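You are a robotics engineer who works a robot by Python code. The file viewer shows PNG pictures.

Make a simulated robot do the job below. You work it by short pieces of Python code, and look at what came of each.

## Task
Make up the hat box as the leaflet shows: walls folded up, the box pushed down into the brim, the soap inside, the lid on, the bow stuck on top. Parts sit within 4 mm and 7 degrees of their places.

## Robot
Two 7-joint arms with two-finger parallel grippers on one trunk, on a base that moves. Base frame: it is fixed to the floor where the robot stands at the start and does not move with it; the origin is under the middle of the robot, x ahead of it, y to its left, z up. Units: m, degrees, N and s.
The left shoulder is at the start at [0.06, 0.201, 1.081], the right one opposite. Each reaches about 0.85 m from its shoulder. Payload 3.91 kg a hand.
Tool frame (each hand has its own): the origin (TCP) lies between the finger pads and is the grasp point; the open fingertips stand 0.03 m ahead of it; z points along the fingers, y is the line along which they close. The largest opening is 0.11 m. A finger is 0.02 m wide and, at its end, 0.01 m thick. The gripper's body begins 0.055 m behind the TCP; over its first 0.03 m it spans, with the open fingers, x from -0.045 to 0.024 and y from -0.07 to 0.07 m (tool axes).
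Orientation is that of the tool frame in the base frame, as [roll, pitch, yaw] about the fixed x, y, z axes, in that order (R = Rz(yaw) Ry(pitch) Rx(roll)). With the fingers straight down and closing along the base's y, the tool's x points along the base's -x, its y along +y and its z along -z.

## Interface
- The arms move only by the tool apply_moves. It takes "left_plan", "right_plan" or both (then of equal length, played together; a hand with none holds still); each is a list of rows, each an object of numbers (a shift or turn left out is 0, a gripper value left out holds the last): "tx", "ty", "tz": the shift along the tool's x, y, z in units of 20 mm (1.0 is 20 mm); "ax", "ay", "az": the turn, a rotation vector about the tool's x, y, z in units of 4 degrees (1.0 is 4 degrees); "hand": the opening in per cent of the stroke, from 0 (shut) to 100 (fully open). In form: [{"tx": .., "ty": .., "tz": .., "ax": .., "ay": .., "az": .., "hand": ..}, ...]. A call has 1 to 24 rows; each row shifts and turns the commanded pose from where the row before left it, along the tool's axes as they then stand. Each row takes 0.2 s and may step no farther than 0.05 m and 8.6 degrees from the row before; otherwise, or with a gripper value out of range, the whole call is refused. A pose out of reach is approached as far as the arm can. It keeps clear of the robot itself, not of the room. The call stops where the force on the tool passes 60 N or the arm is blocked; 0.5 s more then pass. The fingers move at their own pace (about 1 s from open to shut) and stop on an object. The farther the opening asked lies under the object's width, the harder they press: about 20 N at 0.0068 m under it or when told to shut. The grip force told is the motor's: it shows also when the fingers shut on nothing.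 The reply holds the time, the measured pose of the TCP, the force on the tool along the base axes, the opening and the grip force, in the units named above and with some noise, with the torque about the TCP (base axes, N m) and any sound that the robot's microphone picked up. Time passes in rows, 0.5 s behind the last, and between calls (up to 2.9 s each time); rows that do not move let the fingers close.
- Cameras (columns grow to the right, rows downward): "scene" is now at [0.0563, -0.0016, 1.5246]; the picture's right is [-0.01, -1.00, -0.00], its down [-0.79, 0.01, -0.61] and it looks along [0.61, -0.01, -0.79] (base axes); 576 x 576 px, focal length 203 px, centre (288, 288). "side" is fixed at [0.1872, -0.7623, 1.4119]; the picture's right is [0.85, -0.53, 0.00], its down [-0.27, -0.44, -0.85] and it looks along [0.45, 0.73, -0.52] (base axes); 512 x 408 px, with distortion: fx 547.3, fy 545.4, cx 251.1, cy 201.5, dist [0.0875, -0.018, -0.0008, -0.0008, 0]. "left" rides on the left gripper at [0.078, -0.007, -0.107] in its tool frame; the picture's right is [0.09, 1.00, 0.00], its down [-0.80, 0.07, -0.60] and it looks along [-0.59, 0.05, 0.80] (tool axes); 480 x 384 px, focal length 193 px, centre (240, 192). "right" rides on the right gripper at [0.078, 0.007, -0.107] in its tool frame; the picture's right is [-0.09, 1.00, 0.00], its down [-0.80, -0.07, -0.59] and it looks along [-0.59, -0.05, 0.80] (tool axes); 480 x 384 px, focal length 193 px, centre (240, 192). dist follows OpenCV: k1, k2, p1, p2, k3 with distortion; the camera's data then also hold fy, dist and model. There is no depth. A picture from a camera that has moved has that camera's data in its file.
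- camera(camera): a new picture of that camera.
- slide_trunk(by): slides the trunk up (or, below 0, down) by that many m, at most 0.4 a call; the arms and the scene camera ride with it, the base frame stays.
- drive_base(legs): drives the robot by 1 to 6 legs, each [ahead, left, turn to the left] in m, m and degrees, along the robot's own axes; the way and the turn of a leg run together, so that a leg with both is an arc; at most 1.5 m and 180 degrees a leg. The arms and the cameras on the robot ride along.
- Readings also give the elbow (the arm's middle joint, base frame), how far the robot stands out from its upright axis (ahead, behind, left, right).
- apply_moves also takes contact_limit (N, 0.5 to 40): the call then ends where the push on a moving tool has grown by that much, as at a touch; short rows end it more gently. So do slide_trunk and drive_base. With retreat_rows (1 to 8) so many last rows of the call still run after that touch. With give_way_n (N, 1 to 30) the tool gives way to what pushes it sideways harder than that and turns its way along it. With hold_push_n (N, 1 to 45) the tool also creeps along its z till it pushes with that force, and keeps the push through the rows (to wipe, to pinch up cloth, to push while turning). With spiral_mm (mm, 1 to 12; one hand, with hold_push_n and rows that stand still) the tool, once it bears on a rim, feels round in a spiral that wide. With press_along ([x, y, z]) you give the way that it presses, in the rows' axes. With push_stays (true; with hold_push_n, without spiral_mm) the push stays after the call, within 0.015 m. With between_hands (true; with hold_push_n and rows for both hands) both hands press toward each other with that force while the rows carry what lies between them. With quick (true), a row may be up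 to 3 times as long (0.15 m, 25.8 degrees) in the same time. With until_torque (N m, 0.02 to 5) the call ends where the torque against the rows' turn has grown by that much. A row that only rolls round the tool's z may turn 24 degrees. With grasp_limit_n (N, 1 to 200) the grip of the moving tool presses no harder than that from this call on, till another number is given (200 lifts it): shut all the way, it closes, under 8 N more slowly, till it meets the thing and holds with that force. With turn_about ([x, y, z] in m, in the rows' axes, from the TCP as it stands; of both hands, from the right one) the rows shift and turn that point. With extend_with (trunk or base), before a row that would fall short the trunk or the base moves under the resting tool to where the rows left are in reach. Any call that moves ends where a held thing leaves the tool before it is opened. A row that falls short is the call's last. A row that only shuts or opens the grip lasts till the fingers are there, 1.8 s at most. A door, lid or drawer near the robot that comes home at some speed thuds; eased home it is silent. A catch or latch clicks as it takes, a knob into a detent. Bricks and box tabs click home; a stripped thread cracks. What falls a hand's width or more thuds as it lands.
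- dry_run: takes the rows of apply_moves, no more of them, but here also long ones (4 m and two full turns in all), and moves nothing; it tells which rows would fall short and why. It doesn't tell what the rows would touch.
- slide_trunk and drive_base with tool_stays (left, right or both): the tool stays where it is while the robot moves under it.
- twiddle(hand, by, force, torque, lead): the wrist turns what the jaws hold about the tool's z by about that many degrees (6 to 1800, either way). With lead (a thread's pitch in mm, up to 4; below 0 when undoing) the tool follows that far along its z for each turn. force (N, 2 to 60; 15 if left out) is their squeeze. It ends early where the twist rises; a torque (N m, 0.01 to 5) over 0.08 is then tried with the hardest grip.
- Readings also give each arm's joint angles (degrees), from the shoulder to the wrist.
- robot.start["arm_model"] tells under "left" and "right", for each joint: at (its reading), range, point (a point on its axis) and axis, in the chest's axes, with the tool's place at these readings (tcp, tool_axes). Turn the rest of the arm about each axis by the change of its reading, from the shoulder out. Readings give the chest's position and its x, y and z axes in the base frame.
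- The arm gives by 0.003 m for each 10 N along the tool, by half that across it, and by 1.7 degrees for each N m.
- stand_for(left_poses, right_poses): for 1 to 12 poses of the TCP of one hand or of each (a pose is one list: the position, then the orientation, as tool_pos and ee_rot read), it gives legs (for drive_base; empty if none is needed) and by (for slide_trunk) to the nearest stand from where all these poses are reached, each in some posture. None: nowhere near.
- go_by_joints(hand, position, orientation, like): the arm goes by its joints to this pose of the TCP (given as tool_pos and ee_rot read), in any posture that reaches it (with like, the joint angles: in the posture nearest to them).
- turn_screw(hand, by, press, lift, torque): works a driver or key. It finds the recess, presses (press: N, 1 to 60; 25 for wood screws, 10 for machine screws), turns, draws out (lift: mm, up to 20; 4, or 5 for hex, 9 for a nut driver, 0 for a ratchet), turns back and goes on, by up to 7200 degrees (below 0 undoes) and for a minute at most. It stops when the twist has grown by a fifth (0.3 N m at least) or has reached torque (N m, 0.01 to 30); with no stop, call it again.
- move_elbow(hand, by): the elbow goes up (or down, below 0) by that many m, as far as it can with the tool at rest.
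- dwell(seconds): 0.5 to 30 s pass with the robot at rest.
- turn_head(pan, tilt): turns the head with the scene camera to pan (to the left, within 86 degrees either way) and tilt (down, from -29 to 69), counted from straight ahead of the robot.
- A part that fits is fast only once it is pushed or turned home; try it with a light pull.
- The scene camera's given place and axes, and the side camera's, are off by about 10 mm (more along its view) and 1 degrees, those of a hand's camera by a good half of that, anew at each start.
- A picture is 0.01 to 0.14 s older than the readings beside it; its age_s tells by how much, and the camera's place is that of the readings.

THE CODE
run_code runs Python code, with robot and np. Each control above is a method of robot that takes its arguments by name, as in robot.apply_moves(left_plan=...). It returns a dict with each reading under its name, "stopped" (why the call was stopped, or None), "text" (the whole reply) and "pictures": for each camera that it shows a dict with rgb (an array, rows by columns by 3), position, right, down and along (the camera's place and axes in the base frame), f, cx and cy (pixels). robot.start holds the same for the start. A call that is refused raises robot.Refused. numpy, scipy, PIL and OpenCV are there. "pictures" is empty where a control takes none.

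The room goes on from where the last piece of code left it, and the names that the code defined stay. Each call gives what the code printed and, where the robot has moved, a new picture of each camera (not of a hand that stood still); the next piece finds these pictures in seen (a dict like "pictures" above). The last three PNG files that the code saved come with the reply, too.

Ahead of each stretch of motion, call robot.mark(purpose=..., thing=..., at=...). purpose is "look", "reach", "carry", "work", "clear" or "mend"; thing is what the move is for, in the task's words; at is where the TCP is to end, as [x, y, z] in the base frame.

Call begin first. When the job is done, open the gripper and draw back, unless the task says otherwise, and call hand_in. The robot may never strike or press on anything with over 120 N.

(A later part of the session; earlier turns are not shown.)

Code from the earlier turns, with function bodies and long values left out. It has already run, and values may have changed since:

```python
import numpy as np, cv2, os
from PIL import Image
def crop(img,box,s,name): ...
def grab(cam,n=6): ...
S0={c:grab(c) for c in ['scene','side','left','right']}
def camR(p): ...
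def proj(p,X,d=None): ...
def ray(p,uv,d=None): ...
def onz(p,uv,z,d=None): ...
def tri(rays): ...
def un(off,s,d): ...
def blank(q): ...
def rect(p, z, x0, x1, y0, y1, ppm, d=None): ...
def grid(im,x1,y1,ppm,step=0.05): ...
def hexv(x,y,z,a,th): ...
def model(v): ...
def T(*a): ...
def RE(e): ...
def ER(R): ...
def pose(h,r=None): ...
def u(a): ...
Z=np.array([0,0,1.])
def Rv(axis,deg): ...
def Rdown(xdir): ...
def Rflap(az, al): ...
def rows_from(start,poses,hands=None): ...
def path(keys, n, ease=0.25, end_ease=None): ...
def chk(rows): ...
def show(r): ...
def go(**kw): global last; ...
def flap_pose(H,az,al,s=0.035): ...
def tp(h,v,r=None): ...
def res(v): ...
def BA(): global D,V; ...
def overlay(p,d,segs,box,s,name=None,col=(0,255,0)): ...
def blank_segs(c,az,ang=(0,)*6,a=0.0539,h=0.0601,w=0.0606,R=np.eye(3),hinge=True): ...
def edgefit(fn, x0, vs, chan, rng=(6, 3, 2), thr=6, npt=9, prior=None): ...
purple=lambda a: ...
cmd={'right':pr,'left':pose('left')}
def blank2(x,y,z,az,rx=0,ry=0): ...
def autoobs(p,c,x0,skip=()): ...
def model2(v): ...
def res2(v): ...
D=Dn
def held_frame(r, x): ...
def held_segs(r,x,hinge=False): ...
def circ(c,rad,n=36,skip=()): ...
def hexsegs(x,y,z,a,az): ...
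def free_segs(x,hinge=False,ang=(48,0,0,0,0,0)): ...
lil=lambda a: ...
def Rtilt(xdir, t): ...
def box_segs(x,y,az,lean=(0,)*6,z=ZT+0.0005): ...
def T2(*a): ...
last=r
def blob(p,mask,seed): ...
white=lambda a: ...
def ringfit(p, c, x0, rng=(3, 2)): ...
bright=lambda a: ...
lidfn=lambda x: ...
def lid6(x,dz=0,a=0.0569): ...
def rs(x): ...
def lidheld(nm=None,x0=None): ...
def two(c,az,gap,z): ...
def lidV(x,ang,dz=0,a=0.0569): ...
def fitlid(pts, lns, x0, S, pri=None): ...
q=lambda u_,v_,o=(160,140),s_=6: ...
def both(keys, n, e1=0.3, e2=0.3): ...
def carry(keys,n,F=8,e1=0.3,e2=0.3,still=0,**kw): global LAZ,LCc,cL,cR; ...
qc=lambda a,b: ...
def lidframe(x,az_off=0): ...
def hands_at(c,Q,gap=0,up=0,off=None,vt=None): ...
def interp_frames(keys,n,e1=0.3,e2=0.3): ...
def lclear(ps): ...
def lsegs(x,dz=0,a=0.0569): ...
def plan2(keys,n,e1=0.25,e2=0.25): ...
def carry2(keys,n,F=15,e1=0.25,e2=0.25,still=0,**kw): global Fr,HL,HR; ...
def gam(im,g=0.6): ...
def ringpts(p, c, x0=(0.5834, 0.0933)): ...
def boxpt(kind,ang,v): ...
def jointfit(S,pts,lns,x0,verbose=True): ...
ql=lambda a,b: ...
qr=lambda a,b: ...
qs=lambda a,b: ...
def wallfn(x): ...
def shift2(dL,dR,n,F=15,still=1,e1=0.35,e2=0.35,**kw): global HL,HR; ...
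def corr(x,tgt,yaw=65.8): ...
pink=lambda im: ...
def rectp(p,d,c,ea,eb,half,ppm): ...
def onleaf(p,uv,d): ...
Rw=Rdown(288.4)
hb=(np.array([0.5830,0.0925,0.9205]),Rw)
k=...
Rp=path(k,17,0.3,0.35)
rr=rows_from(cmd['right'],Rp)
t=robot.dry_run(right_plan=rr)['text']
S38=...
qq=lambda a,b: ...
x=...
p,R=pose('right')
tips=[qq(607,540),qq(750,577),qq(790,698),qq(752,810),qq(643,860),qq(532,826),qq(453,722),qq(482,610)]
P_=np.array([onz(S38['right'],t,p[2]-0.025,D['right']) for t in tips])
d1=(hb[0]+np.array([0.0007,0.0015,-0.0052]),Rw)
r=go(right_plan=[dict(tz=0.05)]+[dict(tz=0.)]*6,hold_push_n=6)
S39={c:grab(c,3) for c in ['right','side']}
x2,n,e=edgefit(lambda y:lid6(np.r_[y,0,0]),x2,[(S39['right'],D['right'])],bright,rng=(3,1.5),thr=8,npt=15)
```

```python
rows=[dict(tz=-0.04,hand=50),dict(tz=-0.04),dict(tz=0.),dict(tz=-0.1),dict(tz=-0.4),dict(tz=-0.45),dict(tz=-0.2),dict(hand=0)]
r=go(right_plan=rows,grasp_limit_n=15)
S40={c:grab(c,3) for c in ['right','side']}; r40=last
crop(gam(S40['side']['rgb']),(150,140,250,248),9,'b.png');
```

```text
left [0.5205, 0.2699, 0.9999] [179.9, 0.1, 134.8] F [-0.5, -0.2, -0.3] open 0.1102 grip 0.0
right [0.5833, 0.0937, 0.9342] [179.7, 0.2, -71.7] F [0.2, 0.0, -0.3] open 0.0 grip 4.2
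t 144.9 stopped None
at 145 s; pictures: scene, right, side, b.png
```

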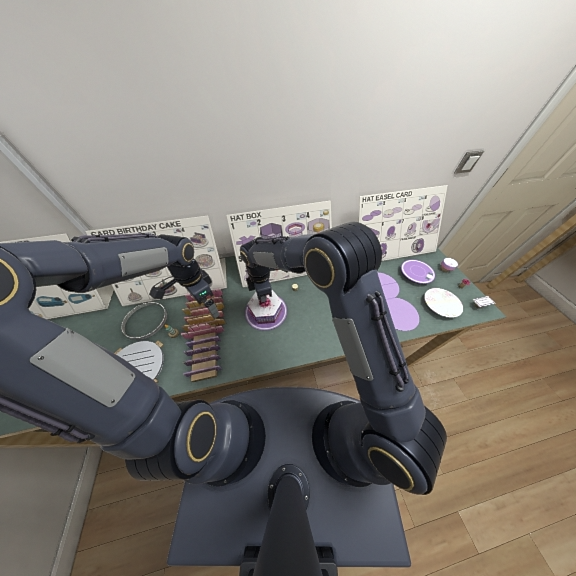

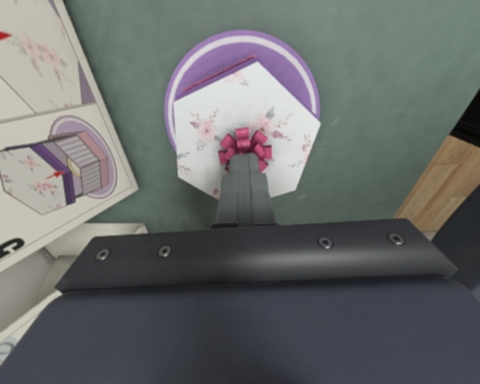

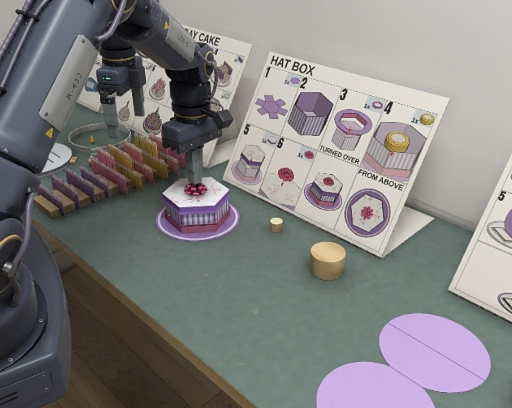

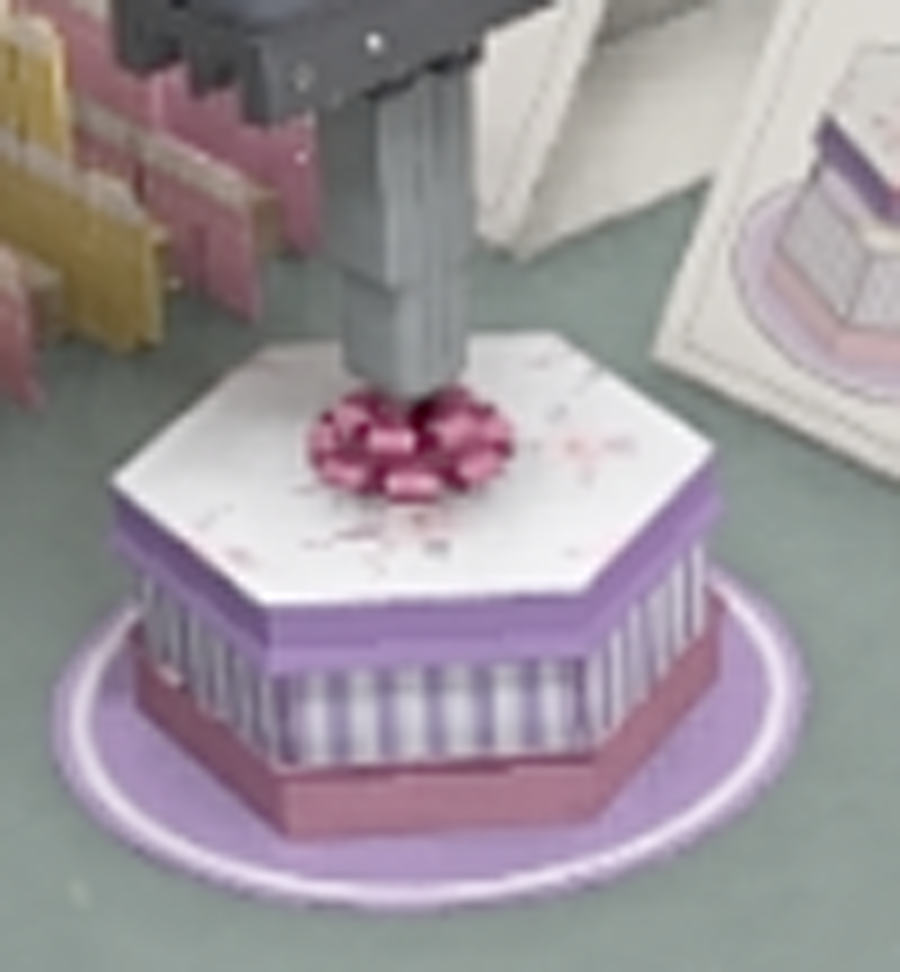

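```python
robot.mark(purpose='work',thing='bow',at=[0.5835,0.0935,0.927])
r=go(right_plan=[dict(tz=0.1)]+[dict(tz=0.)]*11,hold_push_n=10); print(r['text'])
```

```text
left [0.5203, 0.2698, 0.9999] [179.9, 0.1, 134.8] F [0.1, 0.9, 0.5] open 0.1102 grip 0.0
right [0.5839, 0.0936, 0.9304] [179.8, 0.2, -71.7] F [-1.0, -0.3, 8.3] open 0.0 grip 3.6
t 147.6 stopped None
t: 147.6
left_tool_pos: [0.5203, 0.2698, 0.9999]
left_ee_rot: [179.9, 0.1, 134.8]
left_wrist_force: [0.1, 0.9, 0.5]
left_mean force: [0.05, 0.2, -0.11]
left_wrist_torque: [0.02, 0.0, 0.05]
left_opening: 0.1102
left_grasp_force: 0.0
left_joint angles: [2.9, 17.2, -0.7, 108.8, -24.4, 55.0, -34.5]
left_elbow: [0.2645, 0.3187, 1.3833]
right_tool_pos: [0.5839, 0.0936, 0.9304]
right_ee_rot: [179.8, 0.2, -71.7]
right_wrist_force: [-1.0, -0.3, 8.3]
right_mean force: [-1.65, -0.95, 10.35]
right_wrist_torque: [-0.03, 0.0, -0.01]
right_opening: 0.0
right_grasp_force: 3.6
right_joint angles: [-41.3, 59.7, -10.3, 76.0, -8.6, 56.8, -67.6]
right_elbow: [0.3853, -0.0786, 1.3073]
right joints allow a turn about the tool's z of: [280.0, -130.0]
trunk travel left (down, up): [-0.525, 0.065]
robot x, y, heading: [0.103, -0.0002, 0.1]
stands out: [0.538, 0.287, 0.383, 0.298]
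chest position: [0.1082, 0.0016, 1.0812]
chest axes: [[1.0, 0.0011, -0.0013], [-0.0011, 1.0, -0.0009], [0.0013, 0.0009, 1.0]]
head pan, tilt: [-0.5, 52.2]
at 148 s; pictures: scene, right, side
```

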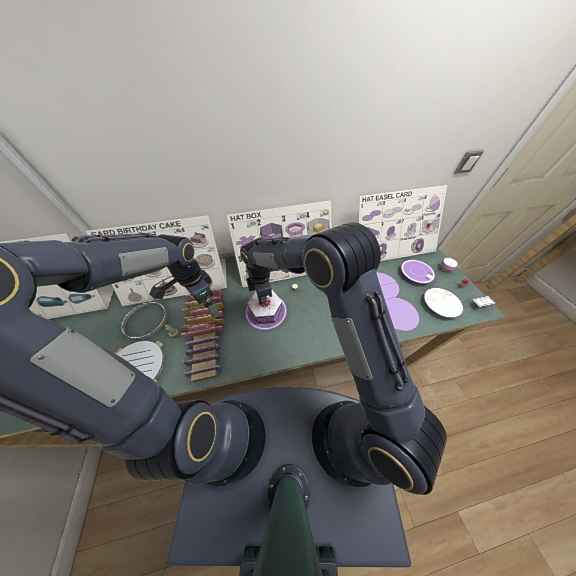

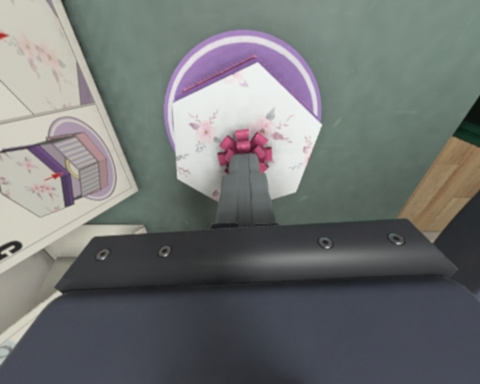

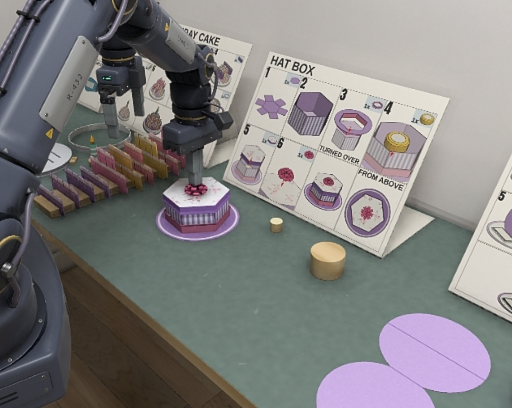

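```python
S41={c:grab(c,4) for c in ['side']}
robot.mark(purpose='work',thing='bow',at=[0.5838,0.0935,0.918])
rows=[dict(tz=-0.15),dict(tz=-0.15,hand=52),dict(tz=0.),dict(tz=0.),dict(tz=0.),dict(tz=0.15),dict(tz=0.35),dict(tz=0.3),dict(tz=0.12)]
r=go(right_plan=rows)
if abs(r['right_wrist_force'][2])<2 and 0.9125<r['right_tool_pos'][2]<0.9175:
    r=go(right_plan=[dict(hand=0)],grasp_limit_n=4)
    S42={c:grab(c,4) for c in ['side','right']}; r42=last
    r=go(right_plan=[dict(tz=-0.07)]*3+[dict(tz=0.)]*3); print(r['right_mean force'])
    S43={c:grab(c,4) for c in ['side','right']}; r43=last
    a=crop(gam(S42['side']['rgb']),(150,160,250,248),8,'a.png'); b=crop(gam(S43['side']['rgb']),(150,160,250,248),8,'a.png'); Image.fromarray(np.hstack([a,b])).save('a.png')
    a=crop(S42['right']['rgb'],(145,20,345,235),4,'b.png'); b=crop(S43['right']['rgb'],(145,20,345,235),4,'b.png'); Image.fromarray(np.hstack([a,b])).save('b.png')
```

```text
left [0.5204, 0.2699, 0.9999] [179.9, 0.1, 134.8] F [0.6, 0.6, 0.3] open 0.1102 grip 0.0
right [0.5831, 0.0938, 0.9134] [179.9, -0.1, -71.7] F [0.2, 0.1, -0.1] open 0.0569 grip 0.0
t 149.8 stopped None
left [0.5205, 0.2699, 0.9999] [179.9, 0.1, 134.8] F [0.0, -0.3, 0.4] open 0.1102 grip 0.1
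right [0.5833, 0.0945, 0.9132] [179.7, 0.0, -71.7] F [0.6, 0.1, 2.3] open 0.0422 grip 3.3
t 151.7 stopped None
left [0.5205, 0.2699, 0.9999] [179.9, 0.1, 134.8] F [0.1, 0.5, -0.9] open 0.1102 grip 0.1
right [0.5835, 0.0939, 0.918] [179.6, 0.0, -71.7] F [0.5, 0.8, 0.1] open 0.0422 grip 3.7
t 152.9 stopped None
[0.14, 0.05, 0.03]
at 153 s; pictures: scene, right, side, a.png, b.png
```

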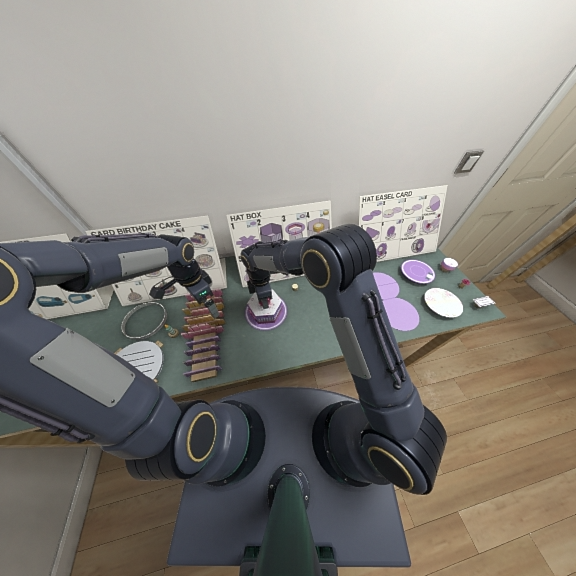

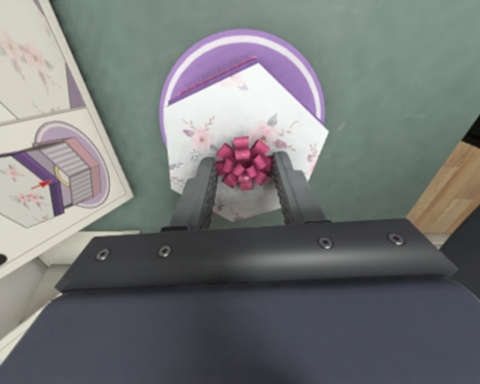

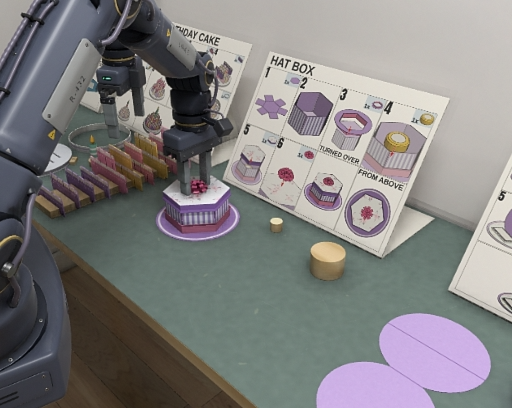

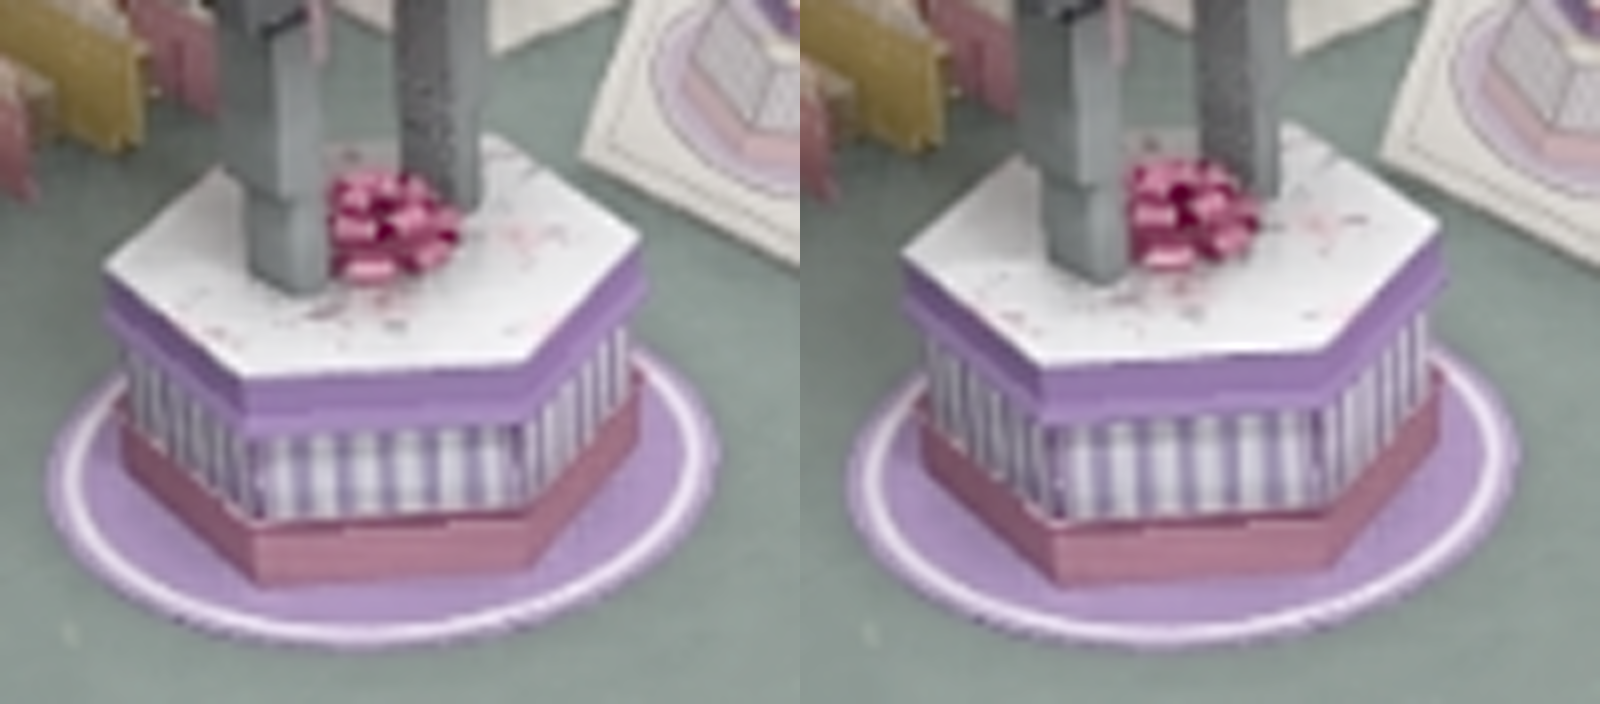

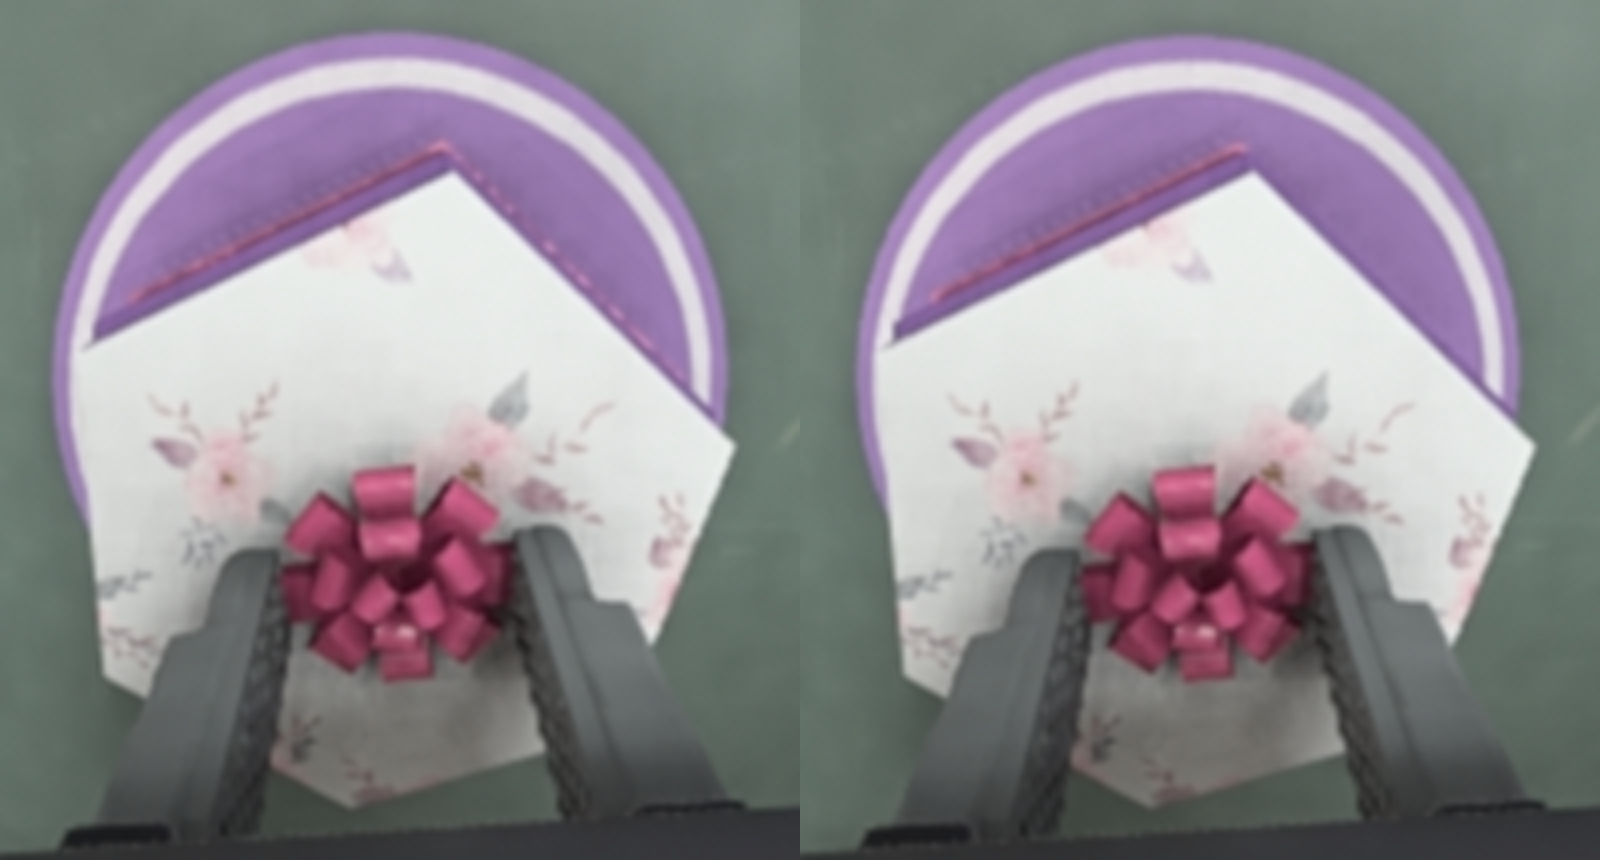

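```python
robot.mark(purpose='work',thing='lid',at=[0.5835,0.094,0.912])
r=go(right_plan=[dict(tz=0.08)]*2+[dict(tz=0.)]*7,hold_push_n=10); print(r['right_mean force'])
```

```text
left [0.5203, 0.2698, 0.9999] [179.9, 0.1, 134.8] F [-0.5, -0.3, -0.2] open 0.1102 grip 0.1
right [0.5828, 0.0935, 0.9118] [-180.0, 0.0, -71.7] F [-1.5, -0.7, 7.7] open 0.0425 grip 3.4
t 155.0 stopped None
[-1.23, -1.24, 10.2]
at 155 s; pictures: scene, right, side
```

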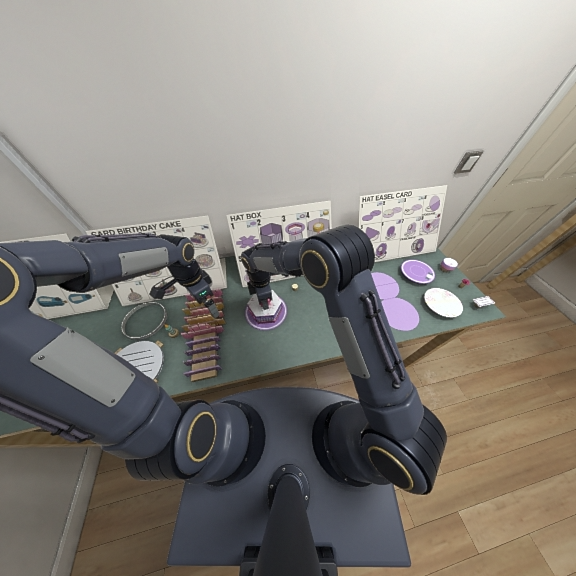

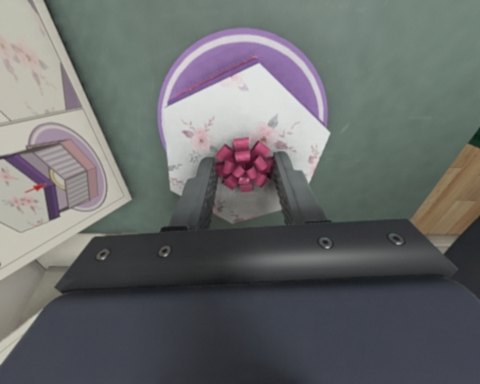

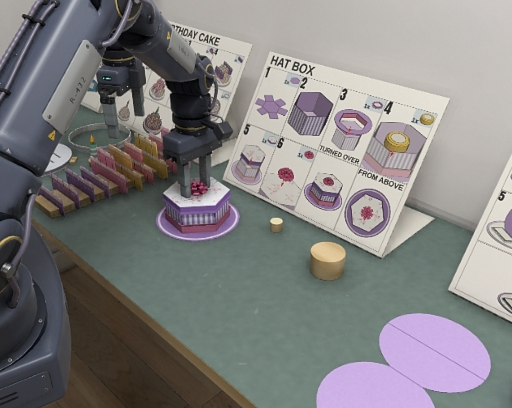

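```python
p=pose('right')[0]; c0=(p-Z*0.003,Rw); c1=(p-Z*0.0008,Rw)
Re=(np.array([0.585,-0.035,1.03]),Rdown(272))
Rp=[(c0[0]+Z*0.001,Rw),c1,c1,c1,c1]+path([c1,(p+np.array([0,-0.002,0.045]),Rw),Re],15,0.35,0.3)
rr=rows_from(c0,Rp,[54]*9+[100]*11); print(chk(rr),robot.dry_run(right_plan=rr)['text'])
robot.mark(purpose='clear',thing='hat box',at=[float(v) for v in Re[0]])
r=go(right_plan=rr,grasp_limit_n=200)
S44={c:grab(c,5) for c in ['side','right','left','scene']}
a=crop(gam(S41['side']['rgb'],0.8),(150,160,250,248),8,'a.png'); b=crop(gam(S44['side']['rgb'],0.8),(150,160,250,248),8,'a.png'); Image.fromarray(np.hstack([a,b])).save('a.png')
for c in ('side','right'):
    x,n,e=edgefit(lid6,[0.5834,0.0925,0.8812,65.4,0,0],[(S44[c],D[c])],bright,rng=(3,2),thr=8,npt=15,prior=lambda x:np.r_[(x[2]-0.8812)/0.0003]); print(c,'lid',np.round(x,4),n,round(e,2),'brim',np.round(ringfit(S44[c],c,[0.5834,0.0928,0.8208],rng=(1.5,1.5))[0],4))
    if c=='right': Image.fromarray(overlay(S44[c],D[c],lid6(x)+circ(x[:3]+Z*0.0045,0.022),(170,120,320,235),8)).save('b.png')
d=np.abs(S44['side']['rgb'].astype(int)-S0['side']['rgb']).max(2)
Image.fromarray(cv2.resize(np.hstack([S0['side']['rgb'],S44['side']['rgb'],np.dstack([np.clip(d*3,0,255).astype(np.uint8)]*3)]),None,fx=1.25,fy=1.25)).save('c.png')
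```

```text
(np.float64(0.0235), np.float64(2.12)) every row is in reach
left [0.5204, 0.2696, 0.9999] [179.9, 0.1, 134.8] F [0.9, 0.5, 0.7] open 0.1102 grip 0.1
right [0.585, -0.0347, 1.0297] [179.9, 0.3, -87.8] F [0.1, -0.1, 0.4] open 0.11 grip 0.0
t 159.4 stopped None
side lid [ 0.5852  0.092   0.8812 65.0256  0.1008 -0.1119] 75 0.01 brim [0.5844 0.0918 0.8208]
right lid [ 0.5855  0.0918  0.8812 65.3146  0.2322 -0.1687] 90 0.03 brim [0.5844 0.0926 0.8204]
at 159 s; pictures: scene, right, side, a.png, b.png, c.png
```

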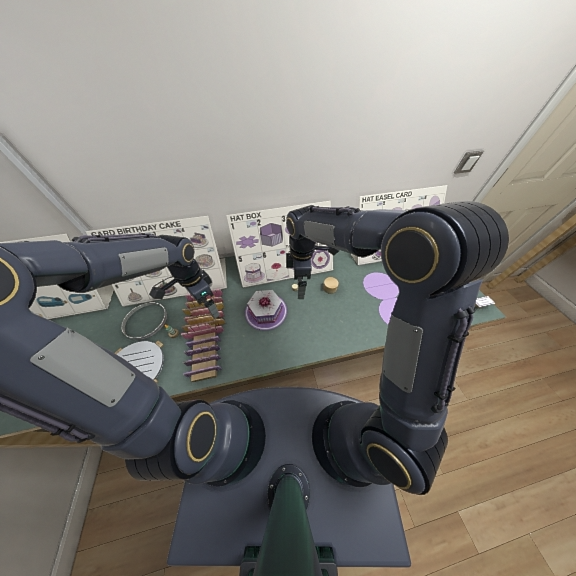

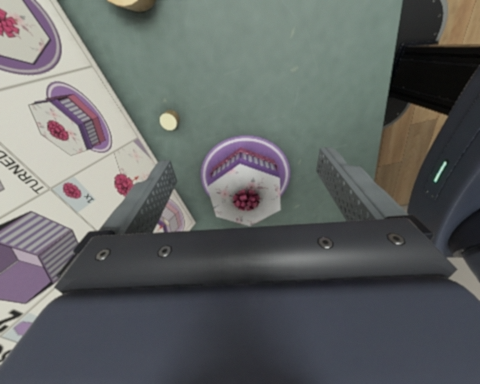

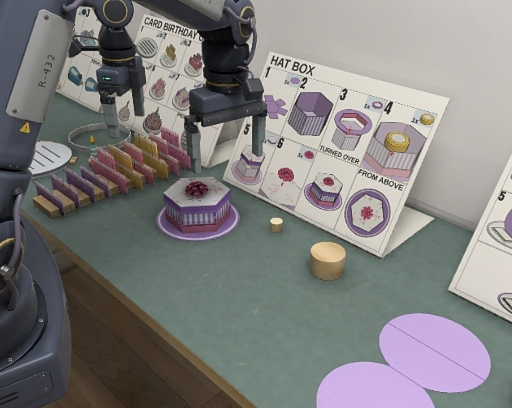

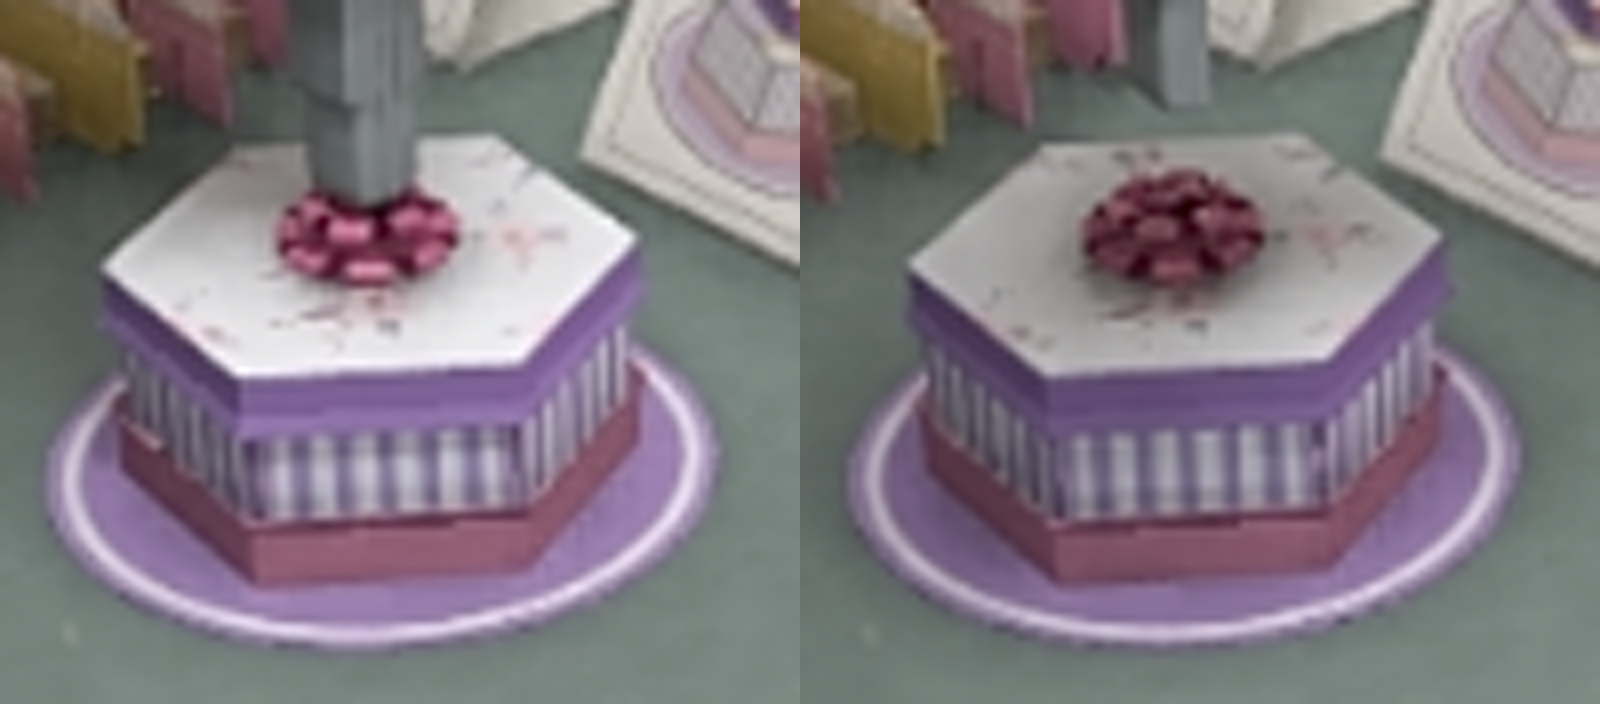

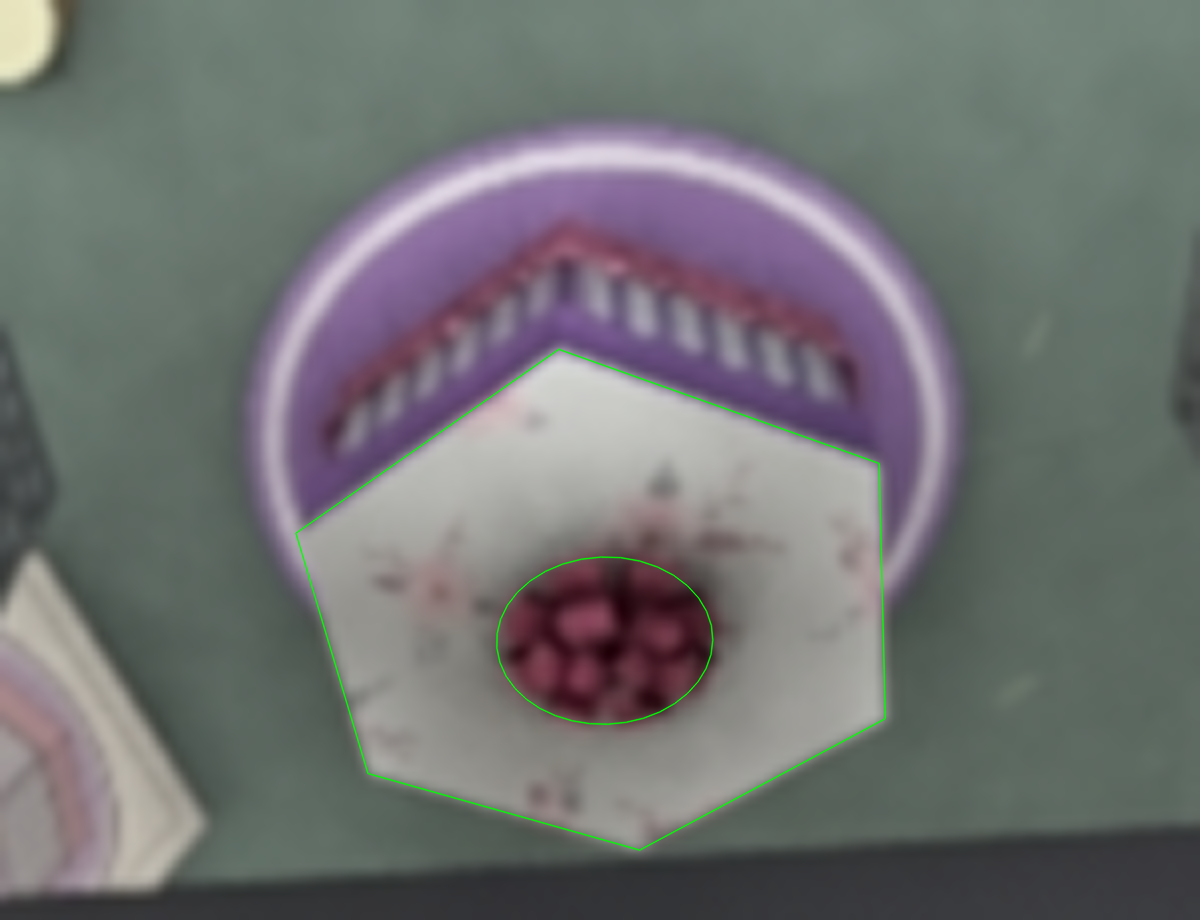

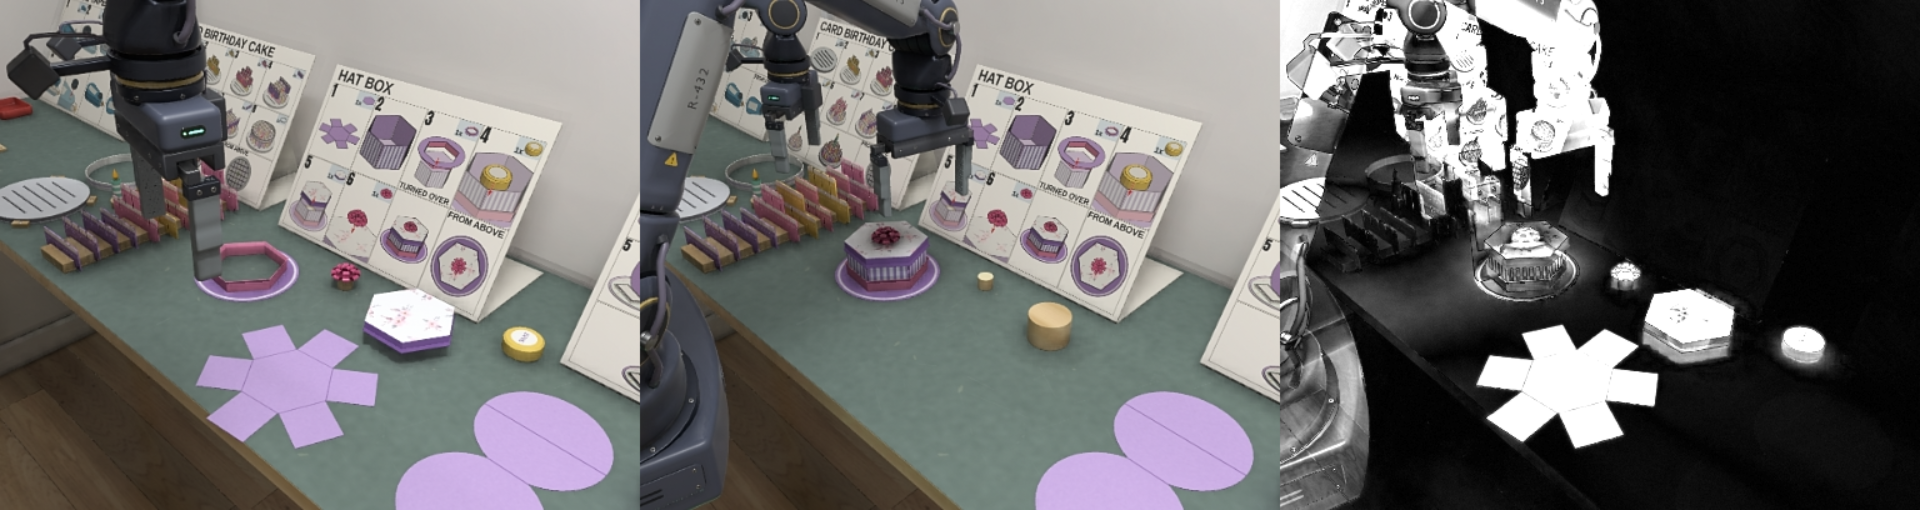

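Request:
hand_in()

```text
Handed in.
```

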